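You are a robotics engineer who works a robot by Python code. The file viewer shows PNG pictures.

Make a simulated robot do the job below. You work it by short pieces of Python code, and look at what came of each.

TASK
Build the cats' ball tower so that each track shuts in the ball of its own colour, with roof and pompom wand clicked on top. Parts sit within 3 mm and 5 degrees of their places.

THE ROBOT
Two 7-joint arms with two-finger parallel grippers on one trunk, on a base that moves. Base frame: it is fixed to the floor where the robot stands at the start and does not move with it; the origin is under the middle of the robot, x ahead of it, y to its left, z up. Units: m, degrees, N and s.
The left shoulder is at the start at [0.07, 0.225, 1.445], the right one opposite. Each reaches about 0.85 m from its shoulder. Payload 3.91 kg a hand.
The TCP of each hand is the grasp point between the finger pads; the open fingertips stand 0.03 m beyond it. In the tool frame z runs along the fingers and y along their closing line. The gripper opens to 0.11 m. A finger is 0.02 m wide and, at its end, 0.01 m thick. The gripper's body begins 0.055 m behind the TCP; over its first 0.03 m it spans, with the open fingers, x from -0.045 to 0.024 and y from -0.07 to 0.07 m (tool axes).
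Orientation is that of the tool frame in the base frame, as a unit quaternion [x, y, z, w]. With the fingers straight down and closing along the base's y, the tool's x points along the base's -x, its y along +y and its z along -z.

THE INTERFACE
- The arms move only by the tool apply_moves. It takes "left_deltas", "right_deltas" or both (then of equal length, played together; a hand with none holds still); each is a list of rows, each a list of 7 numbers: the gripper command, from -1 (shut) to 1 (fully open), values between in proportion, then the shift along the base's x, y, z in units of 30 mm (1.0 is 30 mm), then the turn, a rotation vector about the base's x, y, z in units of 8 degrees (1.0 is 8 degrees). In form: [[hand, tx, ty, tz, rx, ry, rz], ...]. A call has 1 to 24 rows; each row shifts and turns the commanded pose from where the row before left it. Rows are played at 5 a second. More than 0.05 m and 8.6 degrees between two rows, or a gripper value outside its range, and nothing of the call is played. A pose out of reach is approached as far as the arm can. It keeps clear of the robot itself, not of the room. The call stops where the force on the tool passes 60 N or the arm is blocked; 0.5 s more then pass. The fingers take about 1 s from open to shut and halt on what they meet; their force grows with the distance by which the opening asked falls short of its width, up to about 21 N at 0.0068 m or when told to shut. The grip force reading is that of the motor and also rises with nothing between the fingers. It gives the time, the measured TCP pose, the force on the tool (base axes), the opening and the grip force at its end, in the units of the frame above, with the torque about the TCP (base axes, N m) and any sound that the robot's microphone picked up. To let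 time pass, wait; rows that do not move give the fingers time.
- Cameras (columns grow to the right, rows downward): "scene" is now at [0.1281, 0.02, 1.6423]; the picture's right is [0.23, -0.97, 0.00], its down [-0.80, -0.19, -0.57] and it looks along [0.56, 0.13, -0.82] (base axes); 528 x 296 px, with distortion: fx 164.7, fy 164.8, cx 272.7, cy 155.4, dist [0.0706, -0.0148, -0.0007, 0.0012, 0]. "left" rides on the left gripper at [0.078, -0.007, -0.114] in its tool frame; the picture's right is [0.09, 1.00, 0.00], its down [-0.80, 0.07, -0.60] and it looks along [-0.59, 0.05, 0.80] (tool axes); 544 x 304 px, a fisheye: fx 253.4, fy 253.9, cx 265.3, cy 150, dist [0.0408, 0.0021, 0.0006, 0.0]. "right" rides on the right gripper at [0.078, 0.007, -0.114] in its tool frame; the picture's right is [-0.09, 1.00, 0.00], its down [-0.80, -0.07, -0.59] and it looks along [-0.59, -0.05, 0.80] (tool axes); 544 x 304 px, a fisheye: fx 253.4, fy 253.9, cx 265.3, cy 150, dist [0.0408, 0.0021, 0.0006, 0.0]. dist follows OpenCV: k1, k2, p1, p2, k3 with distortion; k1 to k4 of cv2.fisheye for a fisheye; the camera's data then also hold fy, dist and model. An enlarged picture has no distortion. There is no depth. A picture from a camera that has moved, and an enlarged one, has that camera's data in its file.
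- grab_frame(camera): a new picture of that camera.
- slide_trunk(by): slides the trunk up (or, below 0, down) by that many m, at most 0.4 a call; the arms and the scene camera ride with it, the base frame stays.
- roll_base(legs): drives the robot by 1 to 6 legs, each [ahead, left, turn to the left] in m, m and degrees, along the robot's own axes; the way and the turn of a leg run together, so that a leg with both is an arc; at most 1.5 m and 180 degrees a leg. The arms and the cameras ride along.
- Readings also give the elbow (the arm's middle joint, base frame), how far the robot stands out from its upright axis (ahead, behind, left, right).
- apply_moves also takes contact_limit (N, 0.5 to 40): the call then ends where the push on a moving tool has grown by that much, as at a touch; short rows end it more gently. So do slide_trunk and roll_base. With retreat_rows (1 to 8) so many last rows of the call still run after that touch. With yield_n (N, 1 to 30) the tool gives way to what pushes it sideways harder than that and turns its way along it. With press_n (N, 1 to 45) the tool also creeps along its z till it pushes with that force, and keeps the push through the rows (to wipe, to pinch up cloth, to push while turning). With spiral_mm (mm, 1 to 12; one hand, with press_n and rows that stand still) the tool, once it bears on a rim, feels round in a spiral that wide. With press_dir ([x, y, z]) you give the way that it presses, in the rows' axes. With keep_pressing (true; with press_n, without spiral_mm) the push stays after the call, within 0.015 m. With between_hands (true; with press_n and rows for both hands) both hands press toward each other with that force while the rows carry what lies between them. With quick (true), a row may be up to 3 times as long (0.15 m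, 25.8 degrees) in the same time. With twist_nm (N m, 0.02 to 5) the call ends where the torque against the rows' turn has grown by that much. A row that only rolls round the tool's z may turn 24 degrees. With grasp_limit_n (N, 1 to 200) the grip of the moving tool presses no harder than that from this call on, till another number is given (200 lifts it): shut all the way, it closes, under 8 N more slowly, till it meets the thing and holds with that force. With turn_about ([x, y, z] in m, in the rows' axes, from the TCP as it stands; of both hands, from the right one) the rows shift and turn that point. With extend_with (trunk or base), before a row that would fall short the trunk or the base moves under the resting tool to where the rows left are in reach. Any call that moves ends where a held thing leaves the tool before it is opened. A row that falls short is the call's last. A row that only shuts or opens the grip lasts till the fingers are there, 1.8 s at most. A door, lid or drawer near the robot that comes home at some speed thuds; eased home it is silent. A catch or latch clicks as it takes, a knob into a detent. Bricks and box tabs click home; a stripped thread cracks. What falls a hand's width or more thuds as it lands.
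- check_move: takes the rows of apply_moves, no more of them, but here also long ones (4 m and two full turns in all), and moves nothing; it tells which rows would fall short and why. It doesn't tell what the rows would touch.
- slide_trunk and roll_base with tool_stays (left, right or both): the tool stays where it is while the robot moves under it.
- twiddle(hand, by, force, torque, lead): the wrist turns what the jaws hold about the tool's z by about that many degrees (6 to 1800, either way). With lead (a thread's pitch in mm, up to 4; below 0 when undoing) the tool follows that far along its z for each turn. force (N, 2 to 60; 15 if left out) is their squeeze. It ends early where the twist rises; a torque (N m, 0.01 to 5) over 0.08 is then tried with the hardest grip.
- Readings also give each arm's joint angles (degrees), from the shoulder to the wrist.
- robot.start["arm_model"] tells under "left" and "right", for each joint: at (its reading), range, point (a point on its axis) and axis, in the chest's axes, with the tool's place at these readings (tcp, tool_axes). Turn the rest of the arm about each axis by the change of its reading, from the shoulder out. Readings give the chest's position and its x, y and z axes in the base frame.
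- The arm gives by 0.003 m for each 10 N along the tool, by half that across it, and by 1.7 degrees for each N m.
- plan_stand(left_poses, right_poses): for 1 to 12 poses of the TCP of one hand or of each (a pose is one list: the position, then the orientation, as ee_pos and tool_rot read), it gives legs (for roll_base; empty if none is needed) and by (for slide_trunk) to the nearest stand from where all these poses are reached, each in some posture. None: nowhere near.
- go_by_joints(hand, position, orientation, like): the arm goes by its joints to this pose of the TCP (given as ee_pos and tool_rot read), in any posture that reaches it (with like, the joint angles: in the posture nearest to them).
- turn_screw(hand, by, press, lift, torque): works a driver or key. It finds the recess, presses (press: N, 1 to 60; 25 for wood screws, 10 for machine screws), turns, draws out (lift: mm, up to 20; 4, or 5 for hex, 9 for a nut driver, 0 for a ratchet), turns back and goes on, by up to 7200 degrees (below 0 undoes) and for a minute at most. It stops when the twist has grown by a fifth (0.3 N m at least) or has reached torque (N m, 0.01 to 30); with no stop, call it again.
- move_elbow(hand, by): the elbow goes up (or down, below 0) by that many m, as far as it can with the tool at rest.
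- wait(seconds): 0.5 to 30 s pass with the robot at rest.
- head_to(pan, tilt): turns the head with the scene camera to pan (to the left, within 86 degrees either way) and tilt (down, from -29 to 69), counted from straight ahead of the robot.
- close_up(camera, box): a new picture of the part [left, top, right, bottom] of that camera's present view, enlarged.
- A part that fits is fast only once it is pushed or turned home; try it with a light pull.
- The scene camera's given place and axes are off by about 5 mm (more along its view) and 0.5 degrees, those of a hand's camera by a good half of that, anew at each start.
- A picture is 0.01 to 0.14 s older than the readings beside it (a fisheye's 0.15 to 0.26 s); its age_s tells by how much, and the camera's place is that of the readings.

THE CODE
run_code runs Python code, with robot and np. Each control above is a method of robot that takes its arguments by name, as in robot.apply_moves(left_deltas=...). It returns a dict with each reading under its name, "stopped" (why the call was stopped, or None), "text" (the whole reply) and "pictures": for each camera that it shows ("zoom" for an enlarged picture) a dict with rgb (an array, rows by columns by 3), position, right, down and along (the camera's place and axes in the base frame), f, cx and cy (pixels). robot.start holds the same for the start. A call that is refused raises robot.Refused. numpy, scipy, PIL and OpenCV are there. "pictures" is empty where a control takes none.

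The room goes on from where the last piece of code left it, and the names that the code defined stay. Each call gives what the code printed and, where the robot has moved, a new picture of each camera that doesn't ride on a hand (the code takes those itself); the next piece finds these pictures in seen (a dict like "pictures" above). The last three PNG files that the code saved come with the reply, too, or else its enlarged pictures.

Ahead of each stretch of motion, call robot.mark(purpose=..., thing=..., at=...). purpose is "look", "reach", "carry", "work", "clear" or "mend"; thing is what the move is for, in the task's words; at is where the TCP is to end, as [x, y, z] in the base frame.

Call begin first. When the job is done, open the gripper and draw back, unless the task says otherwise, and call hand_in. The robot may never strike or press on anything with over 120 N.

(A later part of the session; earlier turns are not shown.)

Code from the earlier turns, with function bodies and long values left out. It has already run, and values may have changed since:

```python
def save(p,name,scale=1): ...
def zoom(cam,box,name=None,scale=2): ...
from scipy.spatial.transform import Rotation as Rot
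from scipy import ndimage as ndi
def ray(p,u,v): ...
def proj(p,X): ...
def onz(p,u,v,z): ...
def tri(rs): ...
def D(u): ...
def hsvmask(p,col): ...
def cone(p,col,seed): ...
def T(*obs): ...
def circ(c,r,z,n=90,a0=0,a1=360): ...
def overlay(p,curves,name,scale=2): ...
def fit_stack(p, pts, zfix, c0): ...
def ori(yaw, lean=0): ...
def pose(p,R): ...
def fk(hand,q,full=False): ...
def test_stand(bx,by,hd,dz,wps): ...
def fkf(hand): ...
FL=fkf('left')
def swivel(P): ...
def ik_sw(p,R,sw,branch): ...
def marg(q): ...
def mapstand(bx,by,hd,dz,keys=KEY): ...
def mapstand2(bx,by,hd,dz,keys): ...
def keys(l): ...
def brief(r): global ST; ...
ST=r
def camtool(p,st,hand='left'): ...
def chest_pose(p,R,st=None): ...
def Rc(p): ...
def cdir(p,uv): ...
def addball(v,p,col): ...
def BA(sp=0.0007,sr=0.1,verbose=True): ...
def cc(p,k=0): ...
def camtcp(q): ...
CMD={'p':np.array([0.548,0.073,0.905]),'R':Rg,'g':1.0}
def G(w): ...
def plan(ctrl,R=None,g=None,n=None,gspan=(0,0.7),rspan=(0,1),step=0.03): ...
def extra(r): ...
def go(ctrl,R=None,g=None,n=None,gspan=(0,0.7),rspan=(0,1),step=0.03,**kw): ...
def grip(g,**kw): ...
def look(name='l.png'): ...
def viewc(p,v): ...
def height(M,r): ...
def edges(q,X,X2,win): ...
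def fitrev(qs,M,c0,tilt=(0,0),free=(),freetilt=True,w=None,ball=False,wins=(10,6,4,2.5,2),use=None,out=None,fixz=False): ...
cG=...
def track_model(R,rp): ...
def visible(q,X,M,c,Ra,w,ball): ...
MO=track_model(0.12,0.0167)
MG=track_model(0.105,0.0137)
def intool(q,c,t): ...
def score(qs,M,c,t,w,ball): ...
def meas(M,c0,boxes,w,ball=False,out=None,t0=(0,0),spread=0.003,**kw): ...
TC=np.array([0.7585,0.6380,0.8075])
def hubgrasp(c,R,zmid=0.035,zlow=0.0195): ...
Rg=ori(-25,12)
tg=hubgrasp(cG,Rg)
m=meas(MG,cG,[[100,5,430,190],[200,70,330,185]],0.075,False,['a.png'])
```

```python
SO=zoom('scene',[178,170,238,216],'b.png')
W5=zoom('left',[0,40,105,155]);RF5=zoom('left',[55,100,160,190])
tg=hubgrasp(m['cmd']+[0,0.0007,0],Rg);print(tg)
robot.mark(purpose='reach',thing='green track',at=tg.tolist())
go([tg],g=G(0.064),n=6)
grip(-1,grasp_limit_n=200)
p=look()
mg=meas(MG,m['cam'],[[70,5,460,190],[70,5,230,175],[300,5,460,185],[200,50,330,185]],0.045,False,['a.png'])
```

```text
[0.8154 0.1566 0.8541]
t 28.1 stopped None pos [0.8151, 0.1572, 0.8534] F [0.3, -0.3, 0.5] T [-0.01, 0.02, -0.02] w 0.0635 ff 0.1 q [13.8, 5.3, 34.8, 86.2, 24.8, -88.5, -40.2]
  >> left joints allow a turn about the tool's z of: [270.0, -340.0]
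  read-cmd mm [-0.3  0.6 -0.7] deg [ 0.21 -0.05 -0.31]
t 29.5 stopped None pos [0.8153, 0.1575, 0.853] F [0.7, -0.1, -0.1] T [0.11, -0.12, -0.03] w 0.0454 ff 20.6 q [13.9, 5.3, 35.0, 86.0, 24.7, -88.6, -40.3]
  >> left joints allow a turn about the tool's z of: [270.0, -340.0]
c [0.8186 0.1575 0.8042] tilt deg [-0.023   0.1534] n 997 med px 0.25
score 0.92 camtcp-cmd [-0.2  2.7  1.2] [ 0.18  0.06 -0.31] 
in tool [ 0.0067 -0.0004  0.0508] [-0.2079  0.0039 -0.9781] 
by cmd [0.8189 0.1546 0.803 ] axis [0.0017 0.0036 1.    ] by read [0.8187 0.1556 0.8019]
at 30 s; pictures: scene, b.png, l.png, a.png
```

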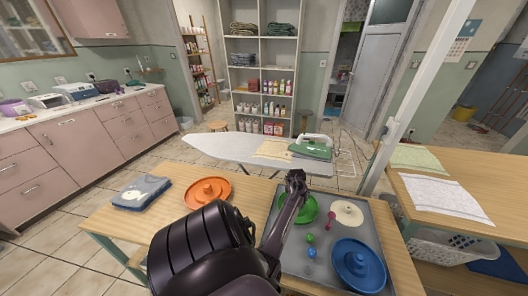

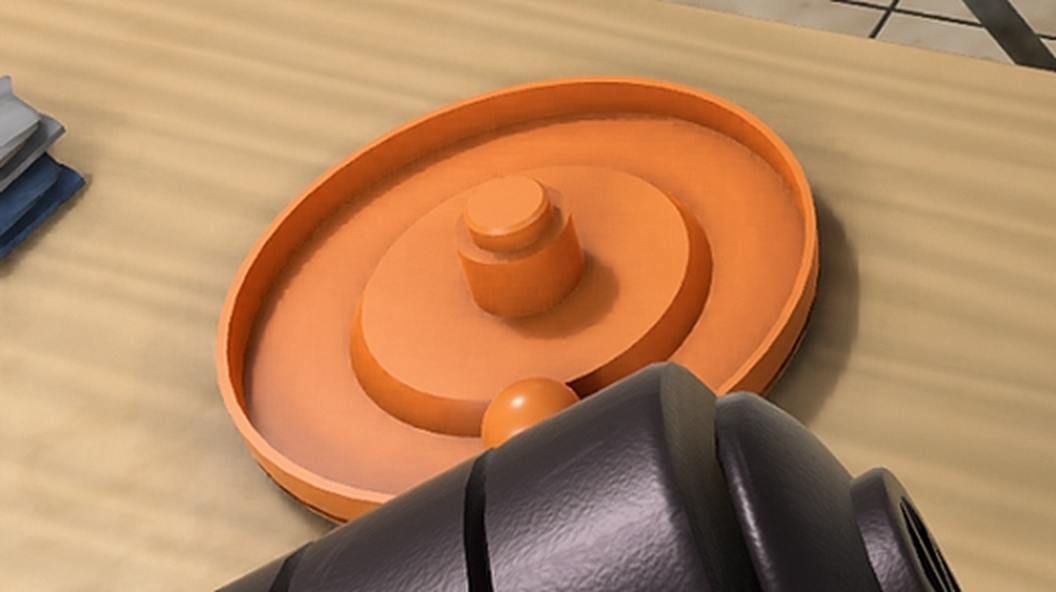

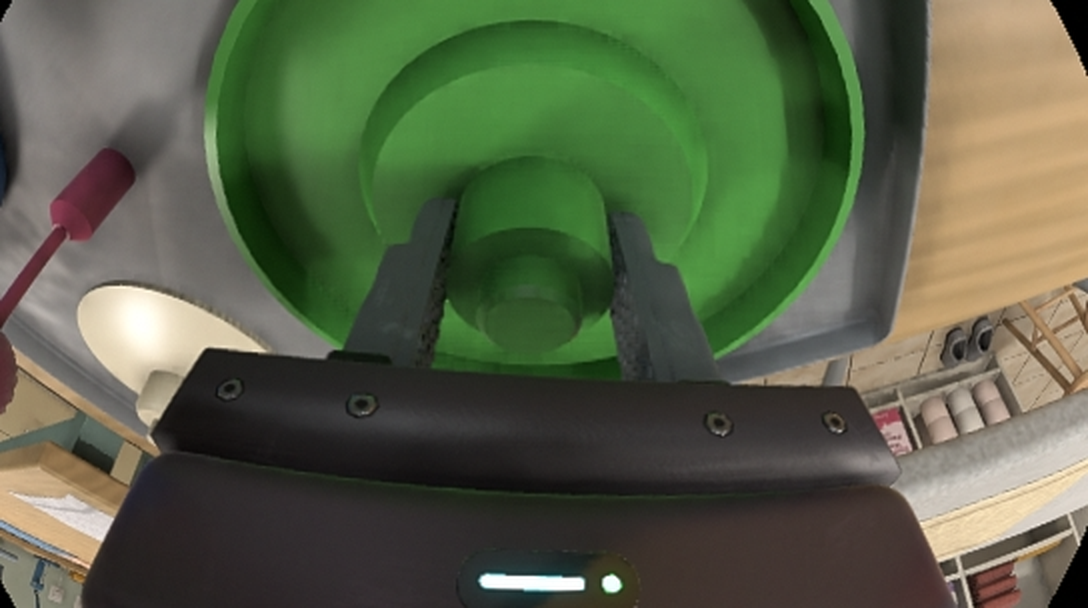

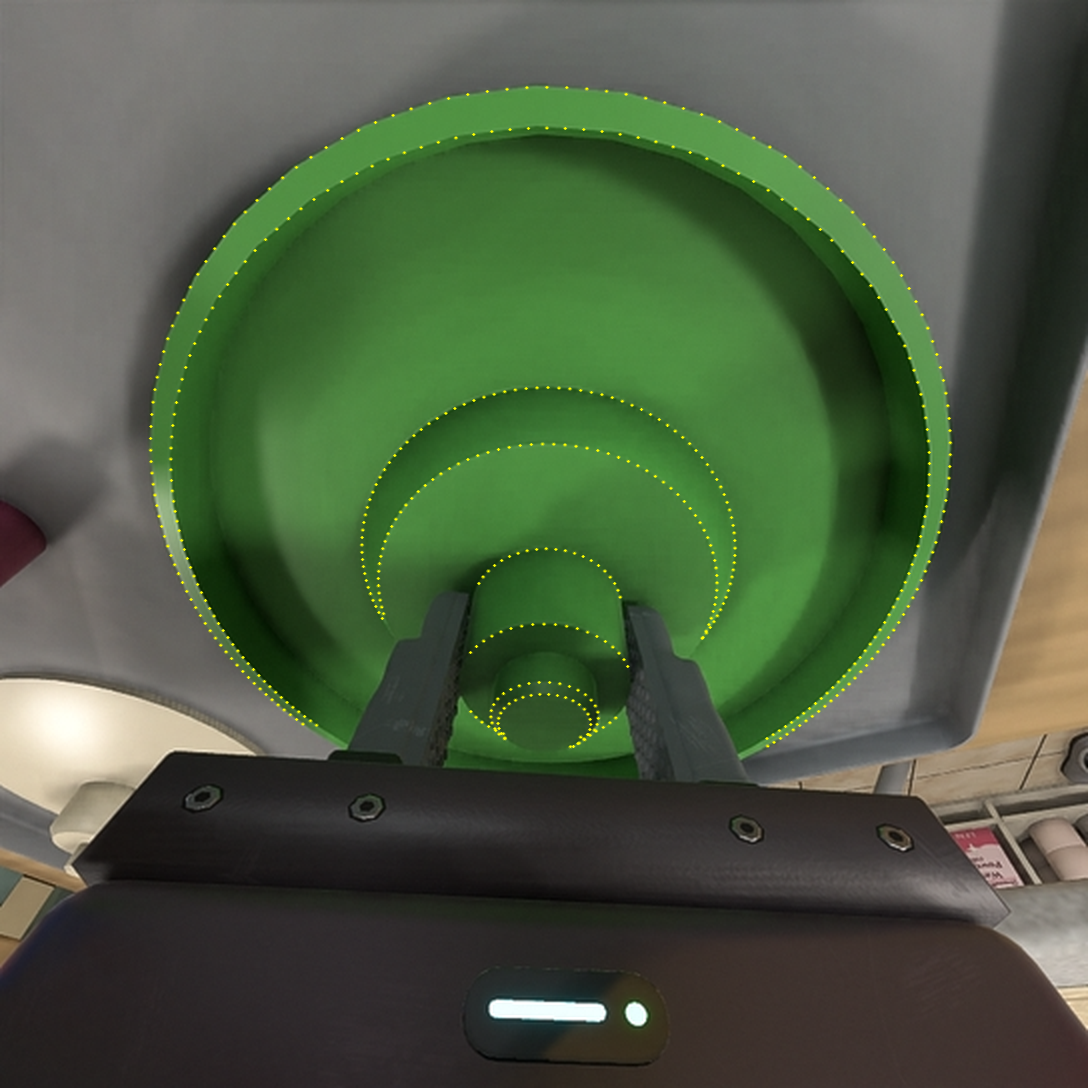

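```python
W6=zoom('left',[0,65,80,150]);RF6=zoom('left',[30,132,145,215])
Rp=ori(30,12)
fin=TC+[0,0,0.049]-Rp.apply(mg['ct']);ab=fin+[0,0,0.027];print(fin,ab)
robot.mark(purpose='carry',thing='green track',at=fin.tolist())
go([CMD['p']+[0,0,0.07],[0.83,0.36,0.95],ab+[0,0,0.025],ab],R=Rp,rspan=(0.08,0.92),step=0.028)
print(ST['left_elbow'],swivel(FL(ST['left_joint angles'])[2]))
p=look()
def held(M,prev,boxes,w,out=None):
    q=cc(robot.grab_frame(camera='left')['pictures']['left']);tp,Rt=camtcp(q);a=Rt.apply(prev['at'])
    return meas(M,tp+Rt.apply(prev['ct']),boxes,w,False,out,t0=(-a[1],a[0]))
mg2=held(MG,mg,[[70,5,460,190],[70,5,230,175],[300,5,460,185],[200,50,330,185]],0.045,['a.png'])
sz=zoom('scene',[170,158,240,216],'b.png')
```

```text
[0.7549 0.6363 0.9076] [0.7549 0.6363 0.9346]
t 34.4 stopped None pos [0.7553, 0.6369, 0.9354] F [0.2, 0.1, -1.5] T [-0.01, -0.03, -0.01] w 0.0454 ff 20.8 q [3.5, 36.1, 85.1, 68.2, 31.5, -93.0, -42.2]
  >> left joints allow a turn about the tool's z of: [270.0, -350.0]
  read-cmd mm [0.4 0.6 0.8] deg [ 0.1   0.15 -0.26]
[0.4844, 0.3613, 1.0542] -179.181410843391
c [0.7581 0.6409 0.8833] tilt deg [-0.075   0.0808] n 997 med px 0.24
score 0.92 camtcp-cmd [-0.2  2.8 -0.2] [ 0.12  0.17 -0.1 ] 
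in tool [ 0.0067 -0.0003  0.0508] [-0.2083  0.0037 -0.9781] 
by cmd [0.7585 0.638  0.8835] axis [-0.0015  0.0034  1.    ] by read [0.7588 0.6387 0.8843]
at 34 s; pictures: scene, l.png, a.png, b.png
```

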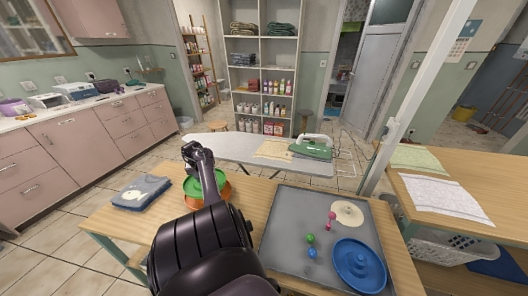

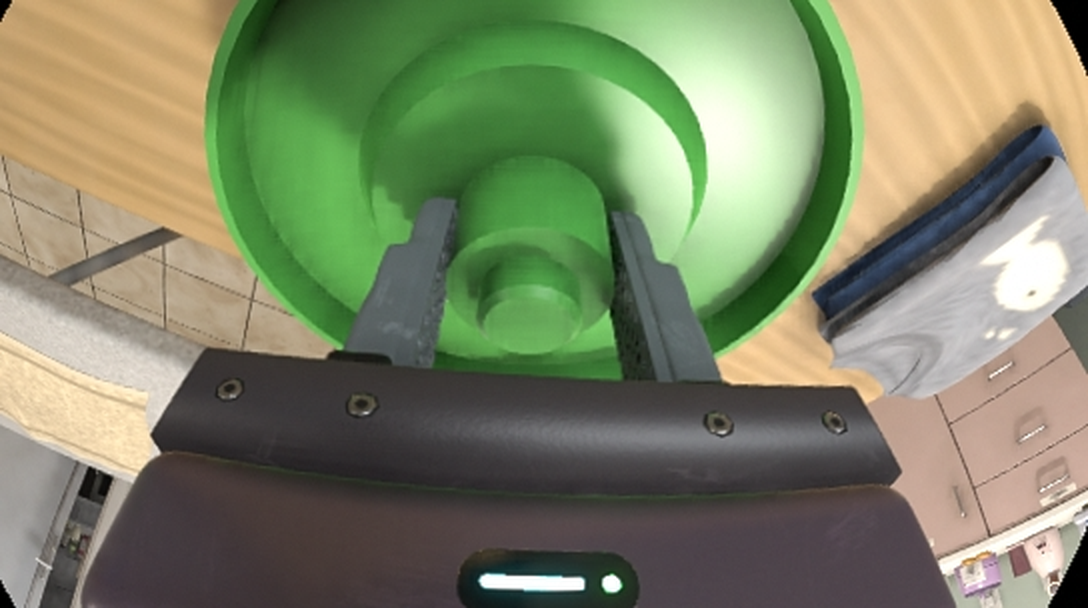

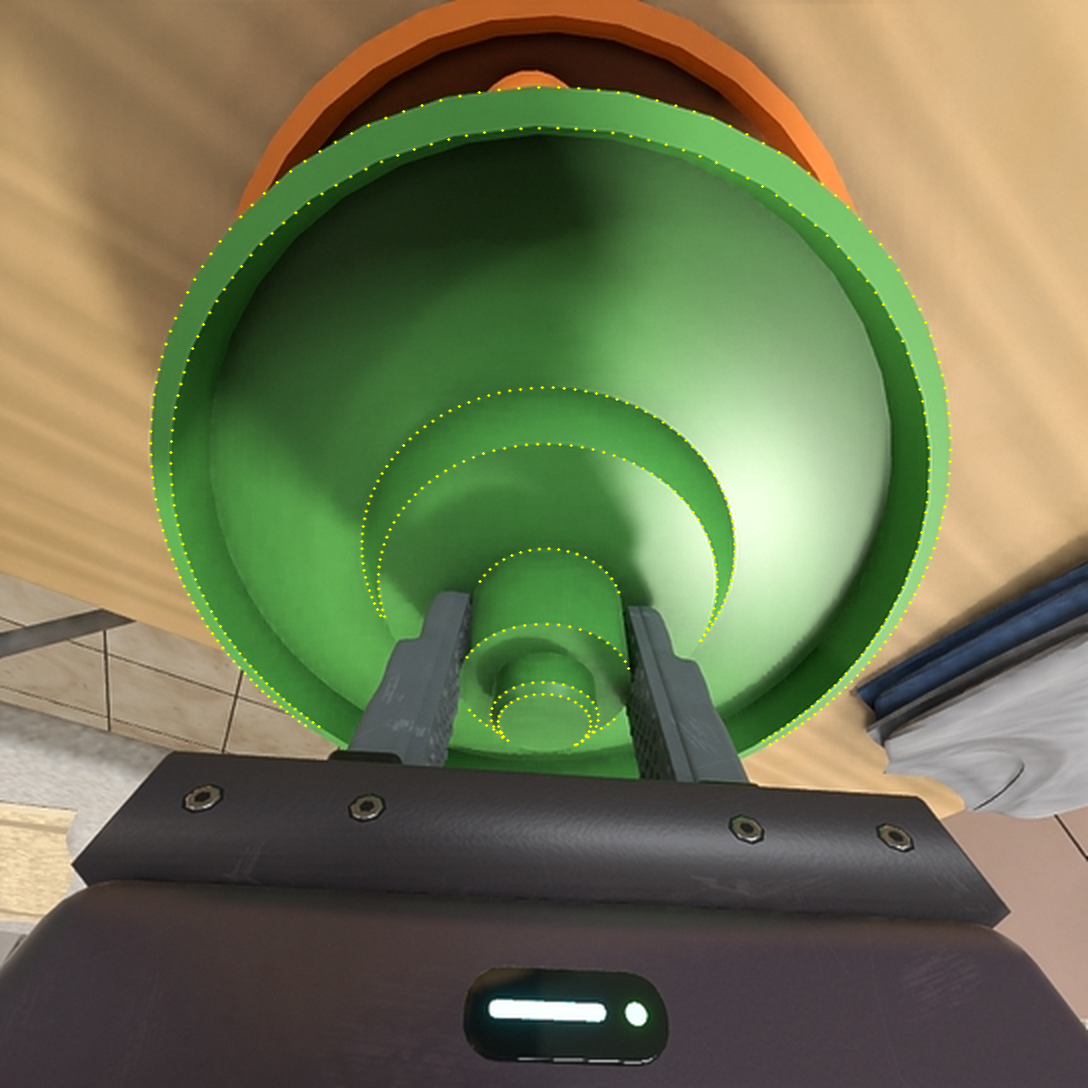

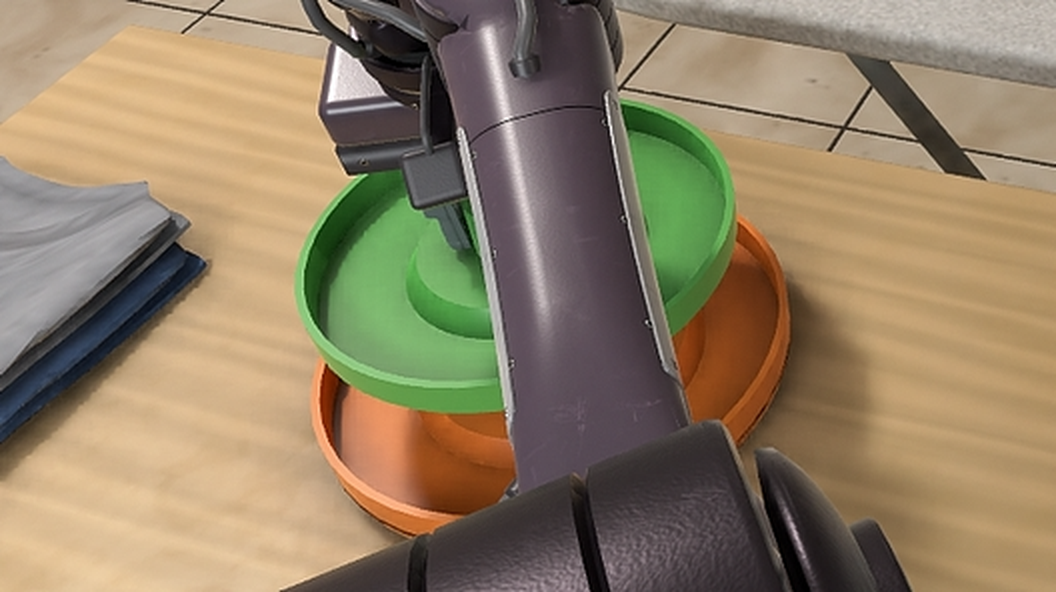

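```python
_vis1=visible;OCC=[];COL=[None]
def visible(q,X,M,c,Ra,w,ball):
    ok=_vis1(q,X,M,c,Ra,w,ball)
    for oc,r,zs in OCC:
        for z in zs:
            t=(oc[2]+z-X[:,2])/(q['position'][2]-X[:,2]);P=X+(q['position']-X)*t[:,None]
            ok&=~((t>0)&(t<1)&(np.linalg.norm(P[:,:2]-oc[:2],axis=1)<r+0.0012))
    if COL[0]:
        k='_m'+COL[0]
        if k not in q: q[k]=ndi.binary_dilation(ndi.binary_opening(hsvmask(q,COL[0])),iterations=4)
        u=np.round(proj(q,X)).astype(int);H,W=q[k].shape;ok&=q[k][np.clip(u[:,1],0,H-1),np.clip(u[:,0],0,W-1)]
    return ok
def lower(mh,Rh,M,c0,out='a.png',zs=(0,0.022),w=0.045):
    OCC[:]=[(mh['cam'],Rh,zs)]
    try:
        _,c,_=fitrev(mh['qs'][:1],M,c0,freetilt=False,w=w,wins=(7,5,3,2),out=[out]);print('score',score(mh['qs'][:1],M,c,(0,0),w,False))
    finally: OCC[:]=[]
    print('hand cam: lower - held mm',np.round((c-mh['cam'])*1000,2));return c-mh['cam']
d=lower(mg2,0.105,MO,[0.7578,0.640,0.8078])
q=cc(SO,2);c0=onz(q,*D((505,203)),0.869)-[0,0,0.061];print(c0)
_,cOs,tOs=fitrev([q],MO,c0)
def scene_off(sz,M,col,dz,out='b.png',**kw):
    q=cc(sz,2);q0=cc(SO,2)
    for k in ('position','right','down','along'): q[k]=q0[k]
    Ra=Rot.from_rotvec([tOs[0],tOs[1],0])
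    try:
        COL[0]=col;_,c,t=fitrev([q],M,cOs+Ra.apply([0,0,dz]),tOs,out=[out],wins=(7,5,3,2,1.5),**kw)
        COL[0]='orange';OCC[:]=[(c,0.105,(0,0.022))] if col=='green' else [(cOs+[0,0,0.049],0.105,(0,0.022))]
        _,c2,_=fitrev([q],MO,cOs,tOs,freetilt=False,wins=(4,3,2,1.5),out=['c.png'])
    finally: COL[0]=None;OCC[:]=[]
    print('scene: orange - part mm',np.round(Ra.inv().apply(c2-c)*1000,2),'tilt',np.degrees(t-tOs))
scene_off(sz,MG,'green',0.076)
```

```text
c [0.7575 0.6382 0.8064] tilt deg [0. 0.] n 83 med px 0.24
score 1.0
hand cam: lower - held mm [ -0.62  -2.79 -76.81]
[0.7548 0.6375 0.808 ]
c [0.7557 0.6383 0.8078] tilt deg [0.0976 0.0207] n 793 med px 0.01
c [0.7565 0.6399 0.8844] tilt deg [ 0.3326 -0.0891] n 394 med px 0.00
c [0.756  0.6375 0.8078] tilt deg [0.0976 0.0207] n 217 med px 0.02
scene: orange - part mm [ -0.53  -2.53 -76.6 ] tilt [ 0.235  -0.1098]
at 34 s; pictures: a.png, b.png, c.png
```

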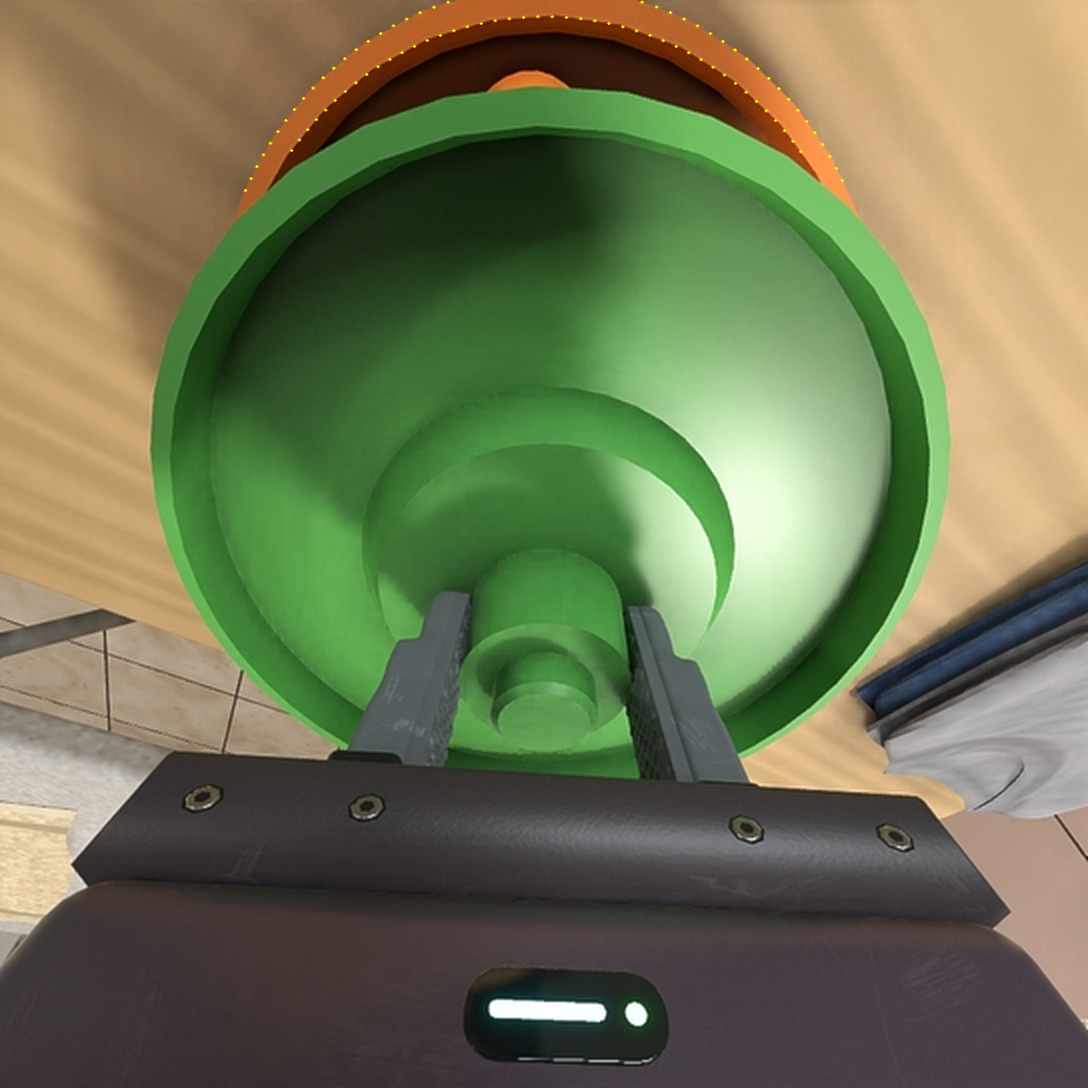

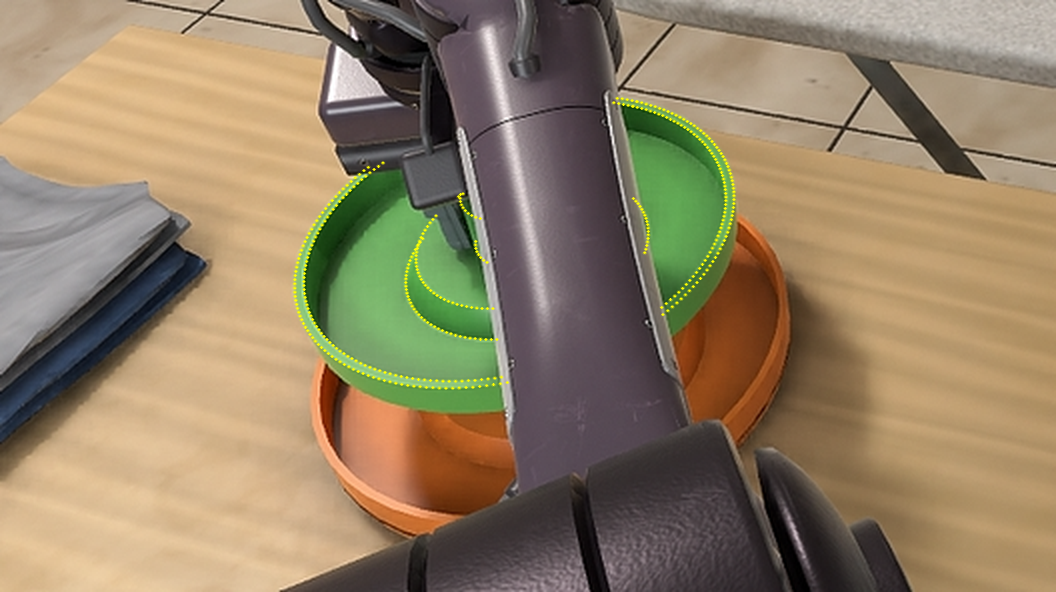

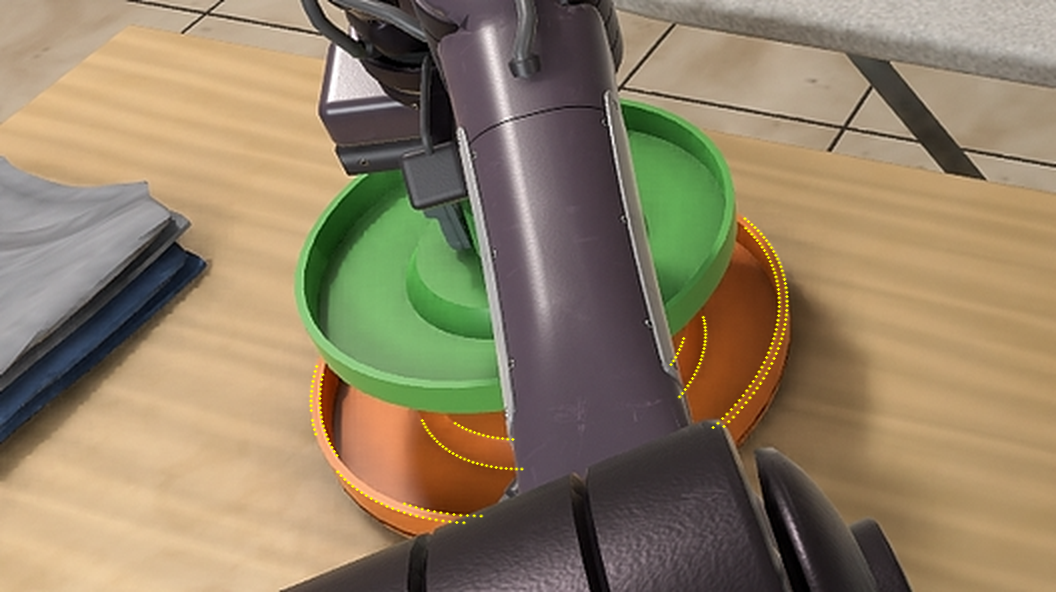

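```python
fin=CMD['p']+[-0.0006,-0.00265,-0.0277]
robot.mark(purpose='carry',thing='green track',at=fin.tolist())
rows=[[-1,-0.0003/0.03,-0.0014/0.03,-0.004/0.03,0,0,0],[-1,-0.0003/0.03,-0.00125/0.03,-0.004/0.03,0,0,0],[-1,0,0,-0.004/0.03,0,0,0]]+[[-1,0,0,-0.002/0.03,0,0,0]]*8
def rawmove(rows,**kw):
    r=robot.apply_moves(left_deltas=[[float(x) for x in w] for w in rows],**kw);brief(r);extra(r)
    if r['stopped'] or 'press_n' in kw: CMD['p']=np.array(r['left_ee_pos'])
    else: CMD['p']=CMD['p']+np.sum(np.array(rows)[:,1:4],0)*0.03
    CMD['g']=rows[-1][0];return r
r=rawmove(rows,contact_limit=5);print(fin)
sz=zoom('scene',[170,158,240,216])
scene_off(sz,MG,'green',0.049+ST['left_ee_pos'][2]-fin[2])
```

```text
t 37.0 stopped None pos [0.7557, 0.6355, 0.9061] F [1.0, 1.7, -1.3] T [0.01, -0.01, 0.01] w 0.0454 ff 21.4 q [5.7, 35.1, 85.5, 65.4, 35.1, -88.6, -46.6]
  >> left joints allow a turn about the tool's z of: [270.0, -360.0]
[0.7543 0.6337 0.9069]
c [0.756  0.637  0.8573] tilt deg [ 0.4368 -0.0956] n 380 med px 0.01
c [0.756  0.6373 0.8081] tilt deg [0.0976 0.0207] n 166 med px 0.01
scene: orange - part mm [  0.01   0.17 -49.16] tilt [ 0.3392 -0.1163]
at 37 s; pictures: scene, b.png, c.png
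```

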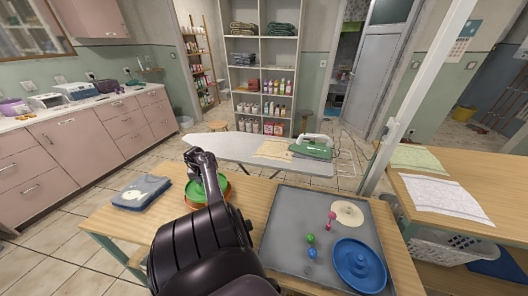

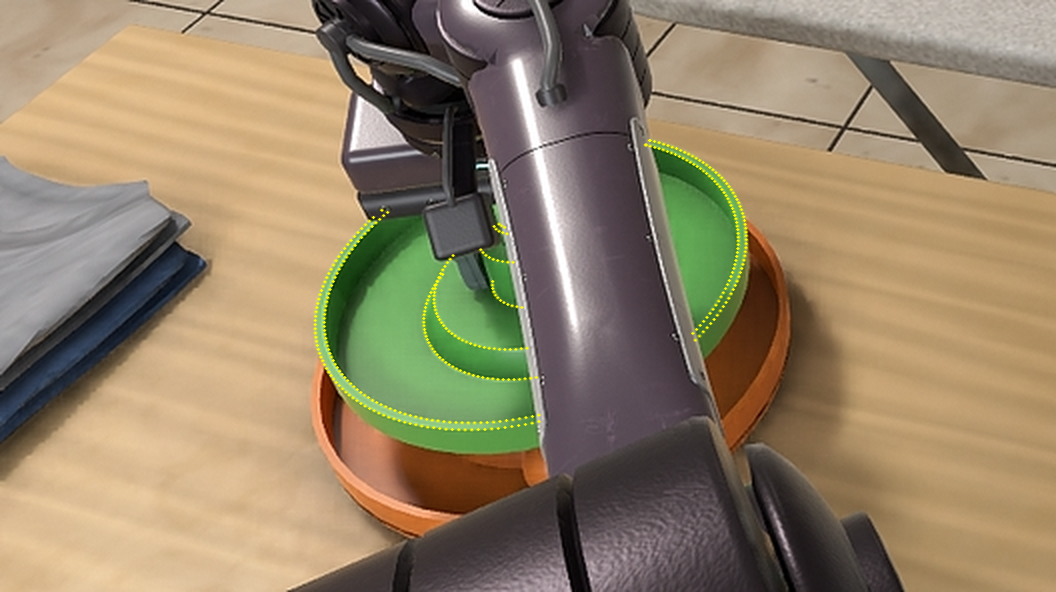

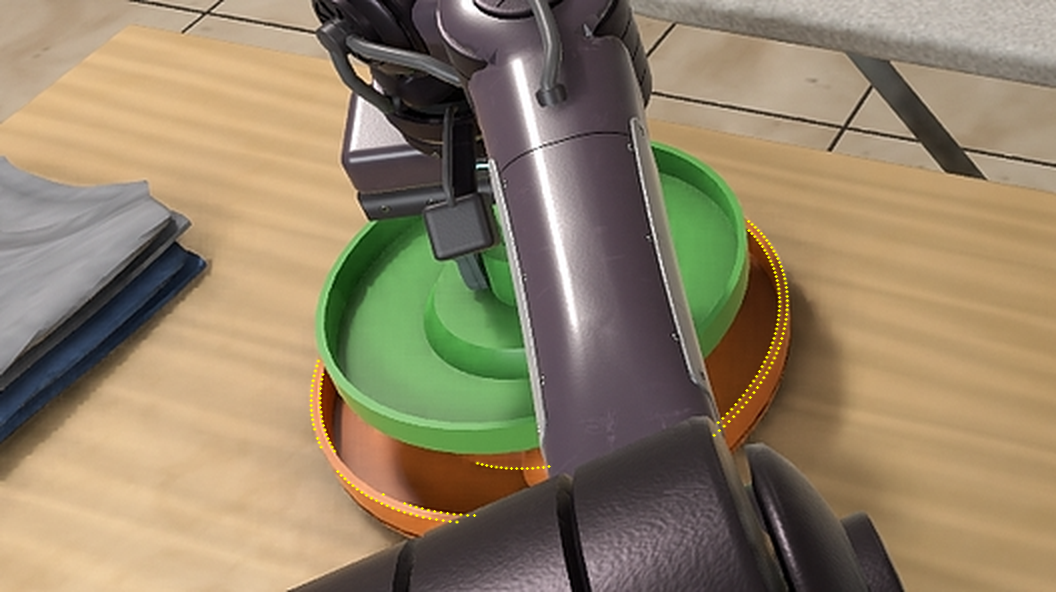

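```python
robot.mark(purpose='work',thing='green track',at=fin.tolist())
pre_cmd=CMD['p'].copy()
r=rawmove([[-1,0,0,0,0,0,0]]*4,press_n=15,press_dir=[0,0,-1]);print(r['text'])
sz=zoom('scene',[170,158,240,216])
scene_off(sz,MG,'green',0.049)
```

```text
t 37.9 stopped None pos [0.7546, 0.635, 0.9051] F [-0.3, -0.2, 12.9] T [-0.11, 0.09, -0.06] w 0.0454 ff 20.9 q [6.2, 35.4, 86.0, 64.3, 34.4, -87.6, -46.6]
  >> left joints allow a turn about the tool's z of: [270.0, -360.0]
  >> heard: snap
clock: 37.9
left_ee_pos: [0.7546, 0.635, 0.9051]
left_tool_rot: [-0.255, 0.961, 0.029, 0.103]
left_contact_force: [-0.3, -0.2, 12.9]
left_mean force: [-0.26, 0.8, 7.99]
left_wrist_torque: [-0.11, 0.09, -0.06]
left_width: 0.0454
left_finger_force: 20.9
left_joint angles: [6.2, 35.4, 86.0, 64.3, 34.4, -87.6, -46.6]
left_elbow: [0.4903, 0.3531, 1.0497]
right_ee_pos: [0.4154, -0.2066, 0.8949]
right_tool_rot: [0.386, 0.923, 0.0, -0.001]
right_contact_force: [0.0, 0.3, 0.4]
right_mean force: [0.31, 0.02, 0.15]
right_wrist_torque: [-0.02, 0.0, -0.02]
right_width: 0.11
right_finger_force: 0.0
right_joint angles: [8.2, -5.1, -26.2, 98.6, -3.1, -108.2, 29.6]
right_elbow: [0.0844, -0.0932, 0.9933]
left joints allow a turn about the tool's z of: [270.0, -360.0]
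trunk travel left (down, up): [-0.78, 0.16]
robot x, y, heading: [0.1267, 0.1339, -45.3]
stands out: [0.493, 0.265, 0.836, 0.284]
chest position: [0.1284, 0.128, 1.2856]
chest axes: [[0.7031, -0.7111, -0.0019], [0.7111, 0.7031, -0.0004], [0.0016, -0.0011, 1.0]]
head pan, tilt: [62.0, 35.0]
heard: snap
c [0.7574 0.6388 0.8537] tilt deg [ 0.1686 -0.0087] n 383 med px 0.01
c [0.7573 0.6388 0.8059] tilt deg [0.0976 0.0207] n 168 med px 0.01
scene: orange - part mm [ -0.1   -0.08 -47.87] tilt [ 0.071  -0.0294]
at 38 s; pictures: scene, b.png, c.png
```

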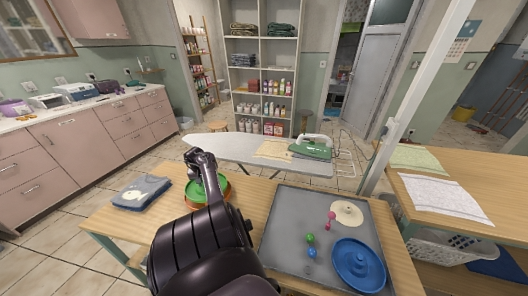

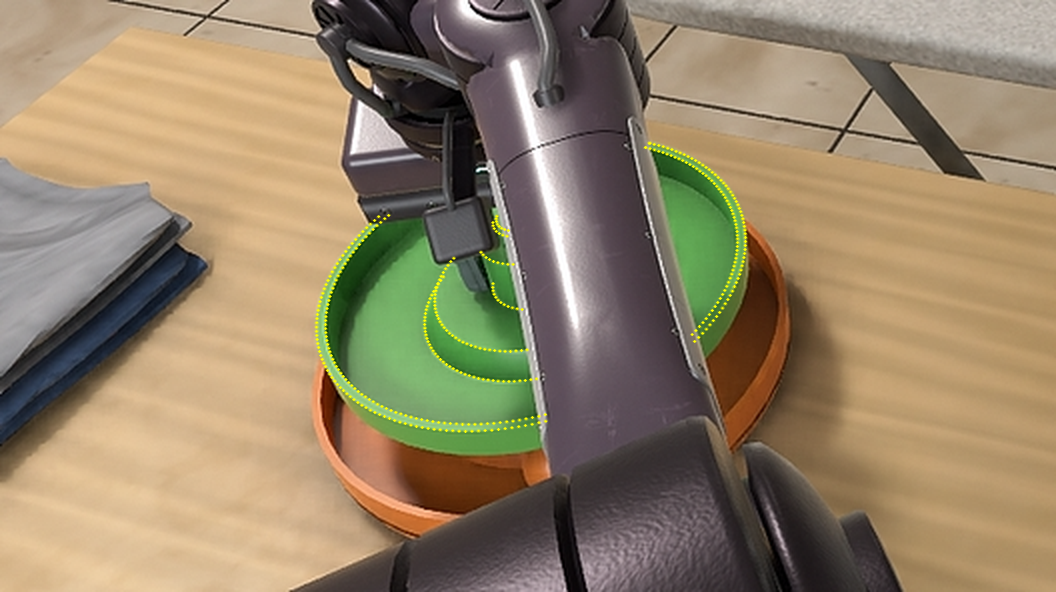

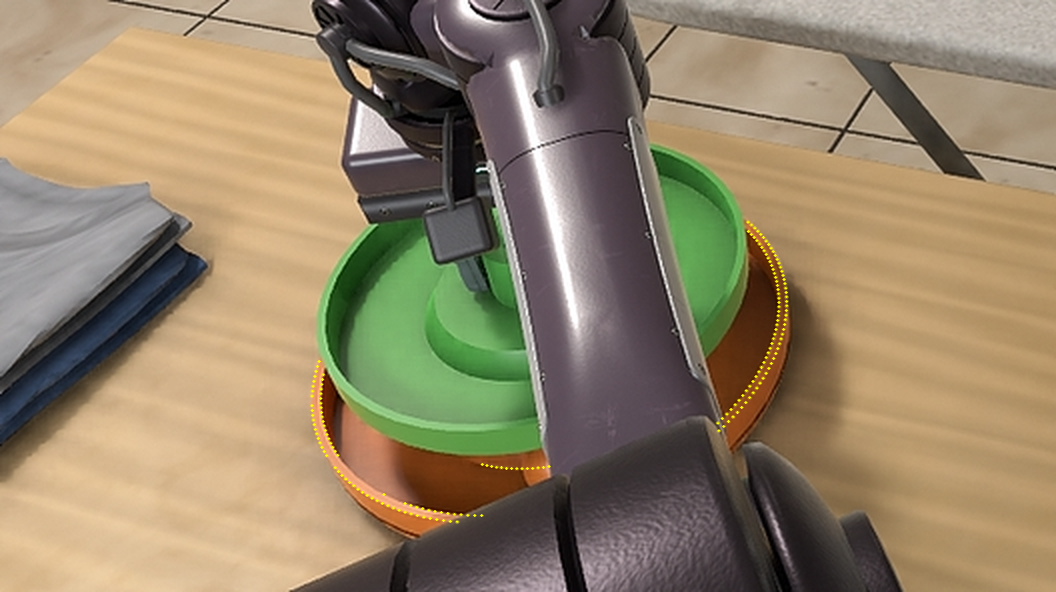

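```python
robot.mark(purpose='work',thing='green track',at=(CMD['p']+[0,0,0.002]).tolist())
r=rawmove([[-1,0,0,0.001/0.03,0,0,0]]*2+[[-1,0,0,0,0,0,0]]*2);print(r.get('left_mean force'))
```

```text
t 38.8 stopped None pos [0.7546, 0.635, 0.9051] F [0.6, -0.3, 10.2] T [0.07, 0.17, -0.01] w 0.0454 ff 20.9 q [6.1, 35.3, 86.0, 64.6, 34.4, -87.7, -46.6]
  >> left joints allow a turn about the tool's z of: [270.0, -360.0]
[-0.69, -1.33, 9.64]
at 39 s; pictures: scene
```

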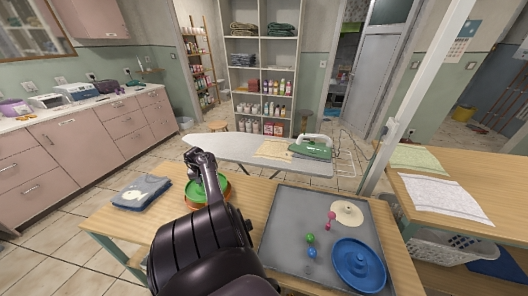

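```python
r=rawmove([[-1,0,0,0.0022/0.03,0,0,0]]*3+[[-1,0,0,0,0,0,0]]*2);print(r.get('left_mean force'))
sz=zoom('scene',[170,158,240,216])
scene_off(sz,MG,'green',0.049)
```

```text
t 39.9 stopped None pos [0.7546, 0.635, 0.9051] F [1.7, 0.6, 0.8] T [0.3, 0.06, 0.11] w 0.0454 ff 20.8 q [5.9, 35.0, 85.8, 65.4, 34.6, -88.2, -46.6]
  >> left joints allow a turn about the tool's z of: [270.0, -360.0]
[0.47, 0.95, 0.53]
c [0.7561 0.6373 0.856 ] tilt deg [ 0.2464 -0.0911] n 377 med px 0.01
c [0.756  0.6372 0.8081] tilt deg [0.0976 0.0207] n 164 med px 0.01
scene: orange - part mm [ -0.09  -0.1  -47.88] tilt [ 0.1488 -0.1118]
at 40 s; pictures: scene, b.png, c.png
```

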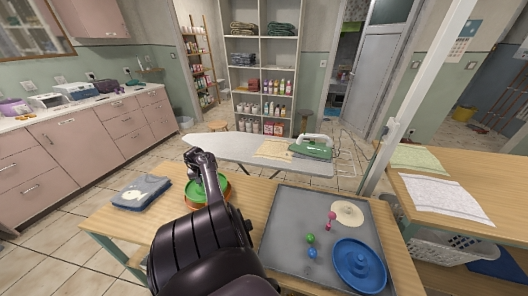

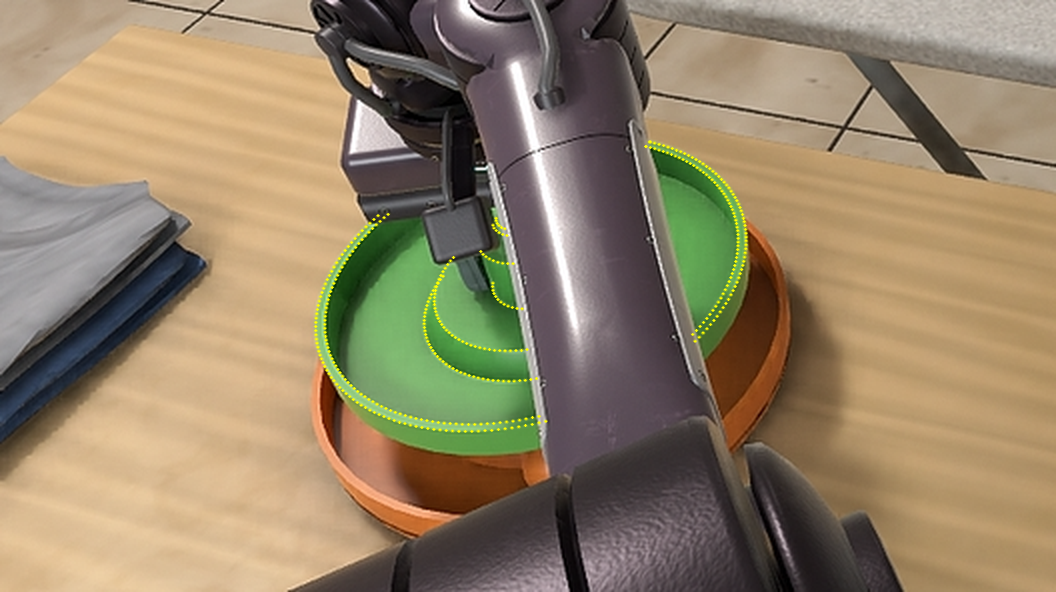

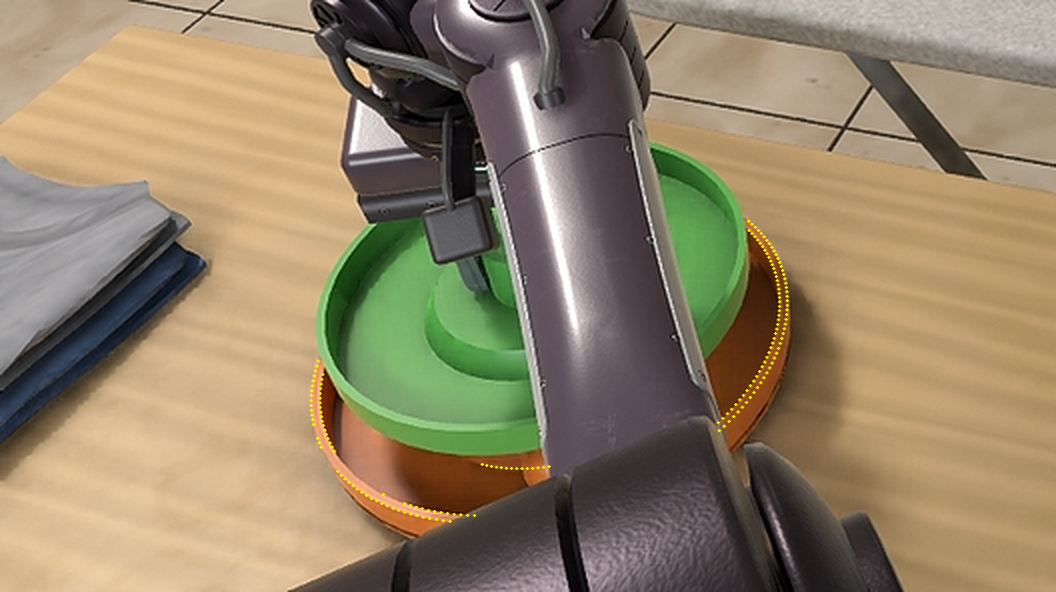

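```python
r=rawmove([[-1,0,0,0.002/0.03,0,0,0]]*2+[[-1,0,0,0,0,0,0]]*2);print(r.get('left_mean force'))
sz=zoom('scene',[170,158,240,216])
scene_off(sz,MG,'green',0.049)
```

```text
t 40.8 stopped None pos [0.7547, 0.6344, 0.9074] F [0.6, -0.4, -5.9] T [-0.05, -0.01, -0.02] w 0.0454 ff 21.1 q [5.5, 35.2, 85.5, 65.4, 34.8, -88.9, -46.3]
  >> left joints allow a turn about the tool's z of: [270.0, -360.0]
[-0.04, -0.13, -6.64]
c [0.7549 0.6369 0.8576] tilt deg [0.2225 0.1799] n 371 med px 0.01
c [0.7548 0.637  0.8098] tilt deg [0.0976 0.0207] n 174 med px 0.22
scene: orange - part mm [ -0.08  -0.   -47.83] tilt [0.1249 0.1592]
at 41 s; pictures: scene, b.png, c.png
```

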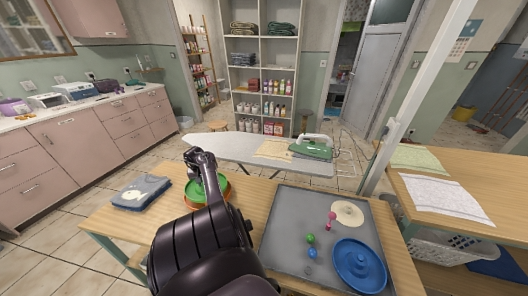

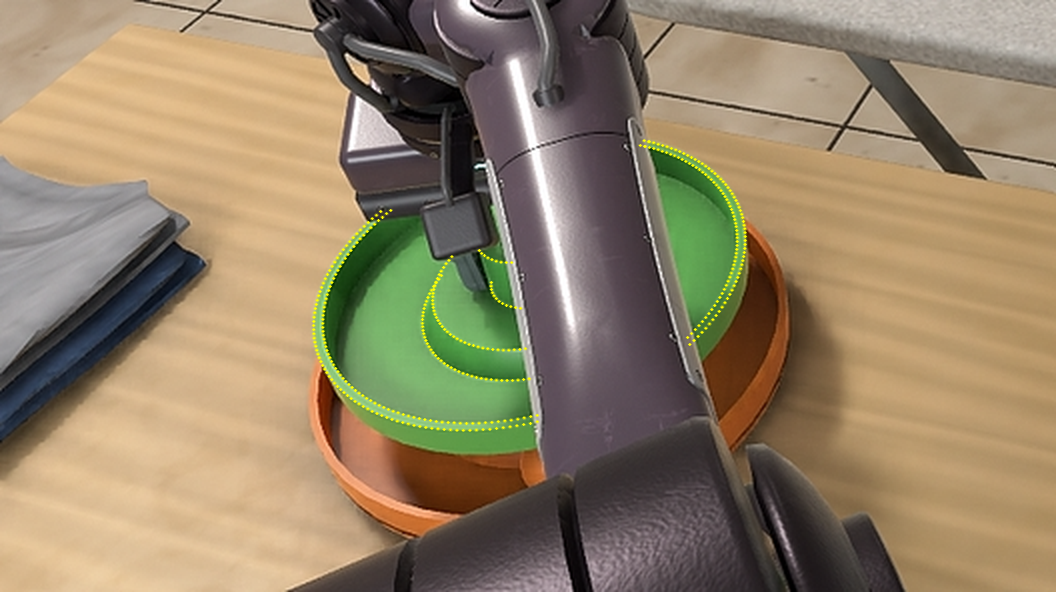

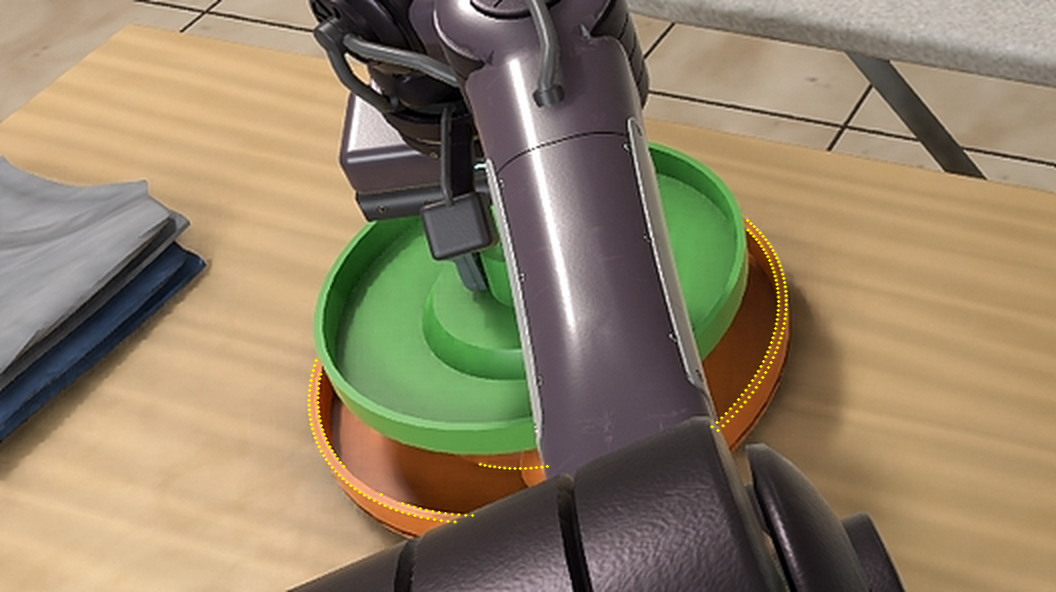

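```python
robot.mark(purpose='clear',thing='green track',at=[0.7543,0.6337,0.97])
r=rawmove([[-1,0,0,-0.002/0.03,0,0,0],[-1,0,0,-0.0015/0.03,0,0,0],[G(0.068),0,0,0,0,0,0]])
CMD['p']=np.array([0.7543,0.6337,0.906])
mt=held(MG,mg,[[70,5,460,190],[200,50,330,185]],0.068)
def tryplans(c):
    for i,k in enumerate(c):
        rows=plan(**k)[0];print(i,len(rows),'max step %.3f %.1f'%(np.linalg.norm(np.array(rows)[:,1:4],axis=1).max()*0.03,np.linalg.norm(np.array(rows)[:,4:],axis=1).max()*8),robot.check_move(left_deltas=rows)['text'][:170])
gb=np.array([0.665,0.078,0.8255]);C=[]
for yaw in (-25,-35,-40):
    Rg=ori(yaw,10);tg=gb-0.02*Rg.apply([0,0,1])
    C.append(dict(ctrl=[CMD['p']+[-0.005,-0.003,0.055],CMD['p']+[-0.01,-0.01,0.075],[0.70,0.33,0.96],tg+[-0.008,0.004,0.09],tg+[-0.004,0.002,0.035],tg],R=Rg,g=G(0.062),rspan=(0.1,0.85)))
tryplans(C)
```

```text
t 42.1 stopped None pos [0.7546, 0.6341, 0.9043] F [0.4, 0.5, -0.8] T [-0.04, -0.03, 0.0] w 0.0682 ff 0.1 q [5.7, 35.1, 85.6, 65.1, 34.7, -88.5, -46.3]
  >> left joints allow a turn about the tool's z of: [270.0, -360.0]
c [0.7564 0.6396 0.8555] tilt deg [-0.2488  0.151 ] n 673 med px 0.25
score 0.87 camtcp-cmd [-1.6  3.5  1.4] [ 0.04  0.29 -0.22] 
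in tool [0.0063 0.     0.0516] [-0.2082  0.0056 -0.9781] 
by cmd [0.7582 0.636  0.8542] axis [-0.0025  0.005   1.    ] by read [0.7582 0.6364 0.8525]
0 24 max step 0.037 3.9 left hand would fall short: row 7, 8, 9, 10, 11, 12, 13, 14, 15, 16, 17, 18, 19 (row 7: the arm would meet the robot's body; short by 0.037 m and 4.0 degrees; another pos
1 24 max step 0.037 4.6 left hand would fall short: row 8, 9, 10, 11, 12, 13, 14, 15, 16, 17, 18, 19 (row 8: the arm would meet the robot's body; short by 0.036 m and 4.0 degrees; another postur
2 24 max step 0.037 5.0 left hand would fall short: row 9, 10, 11, 12, 13, 14, 15, 16, 17, 18, 19 (row 9: the arm would meet the robot's body; short by 0.037 m and 5.0 degrees; another posture o
at 42 s; pictures: scene, 159_zoom.png, 160_zoom.png
```

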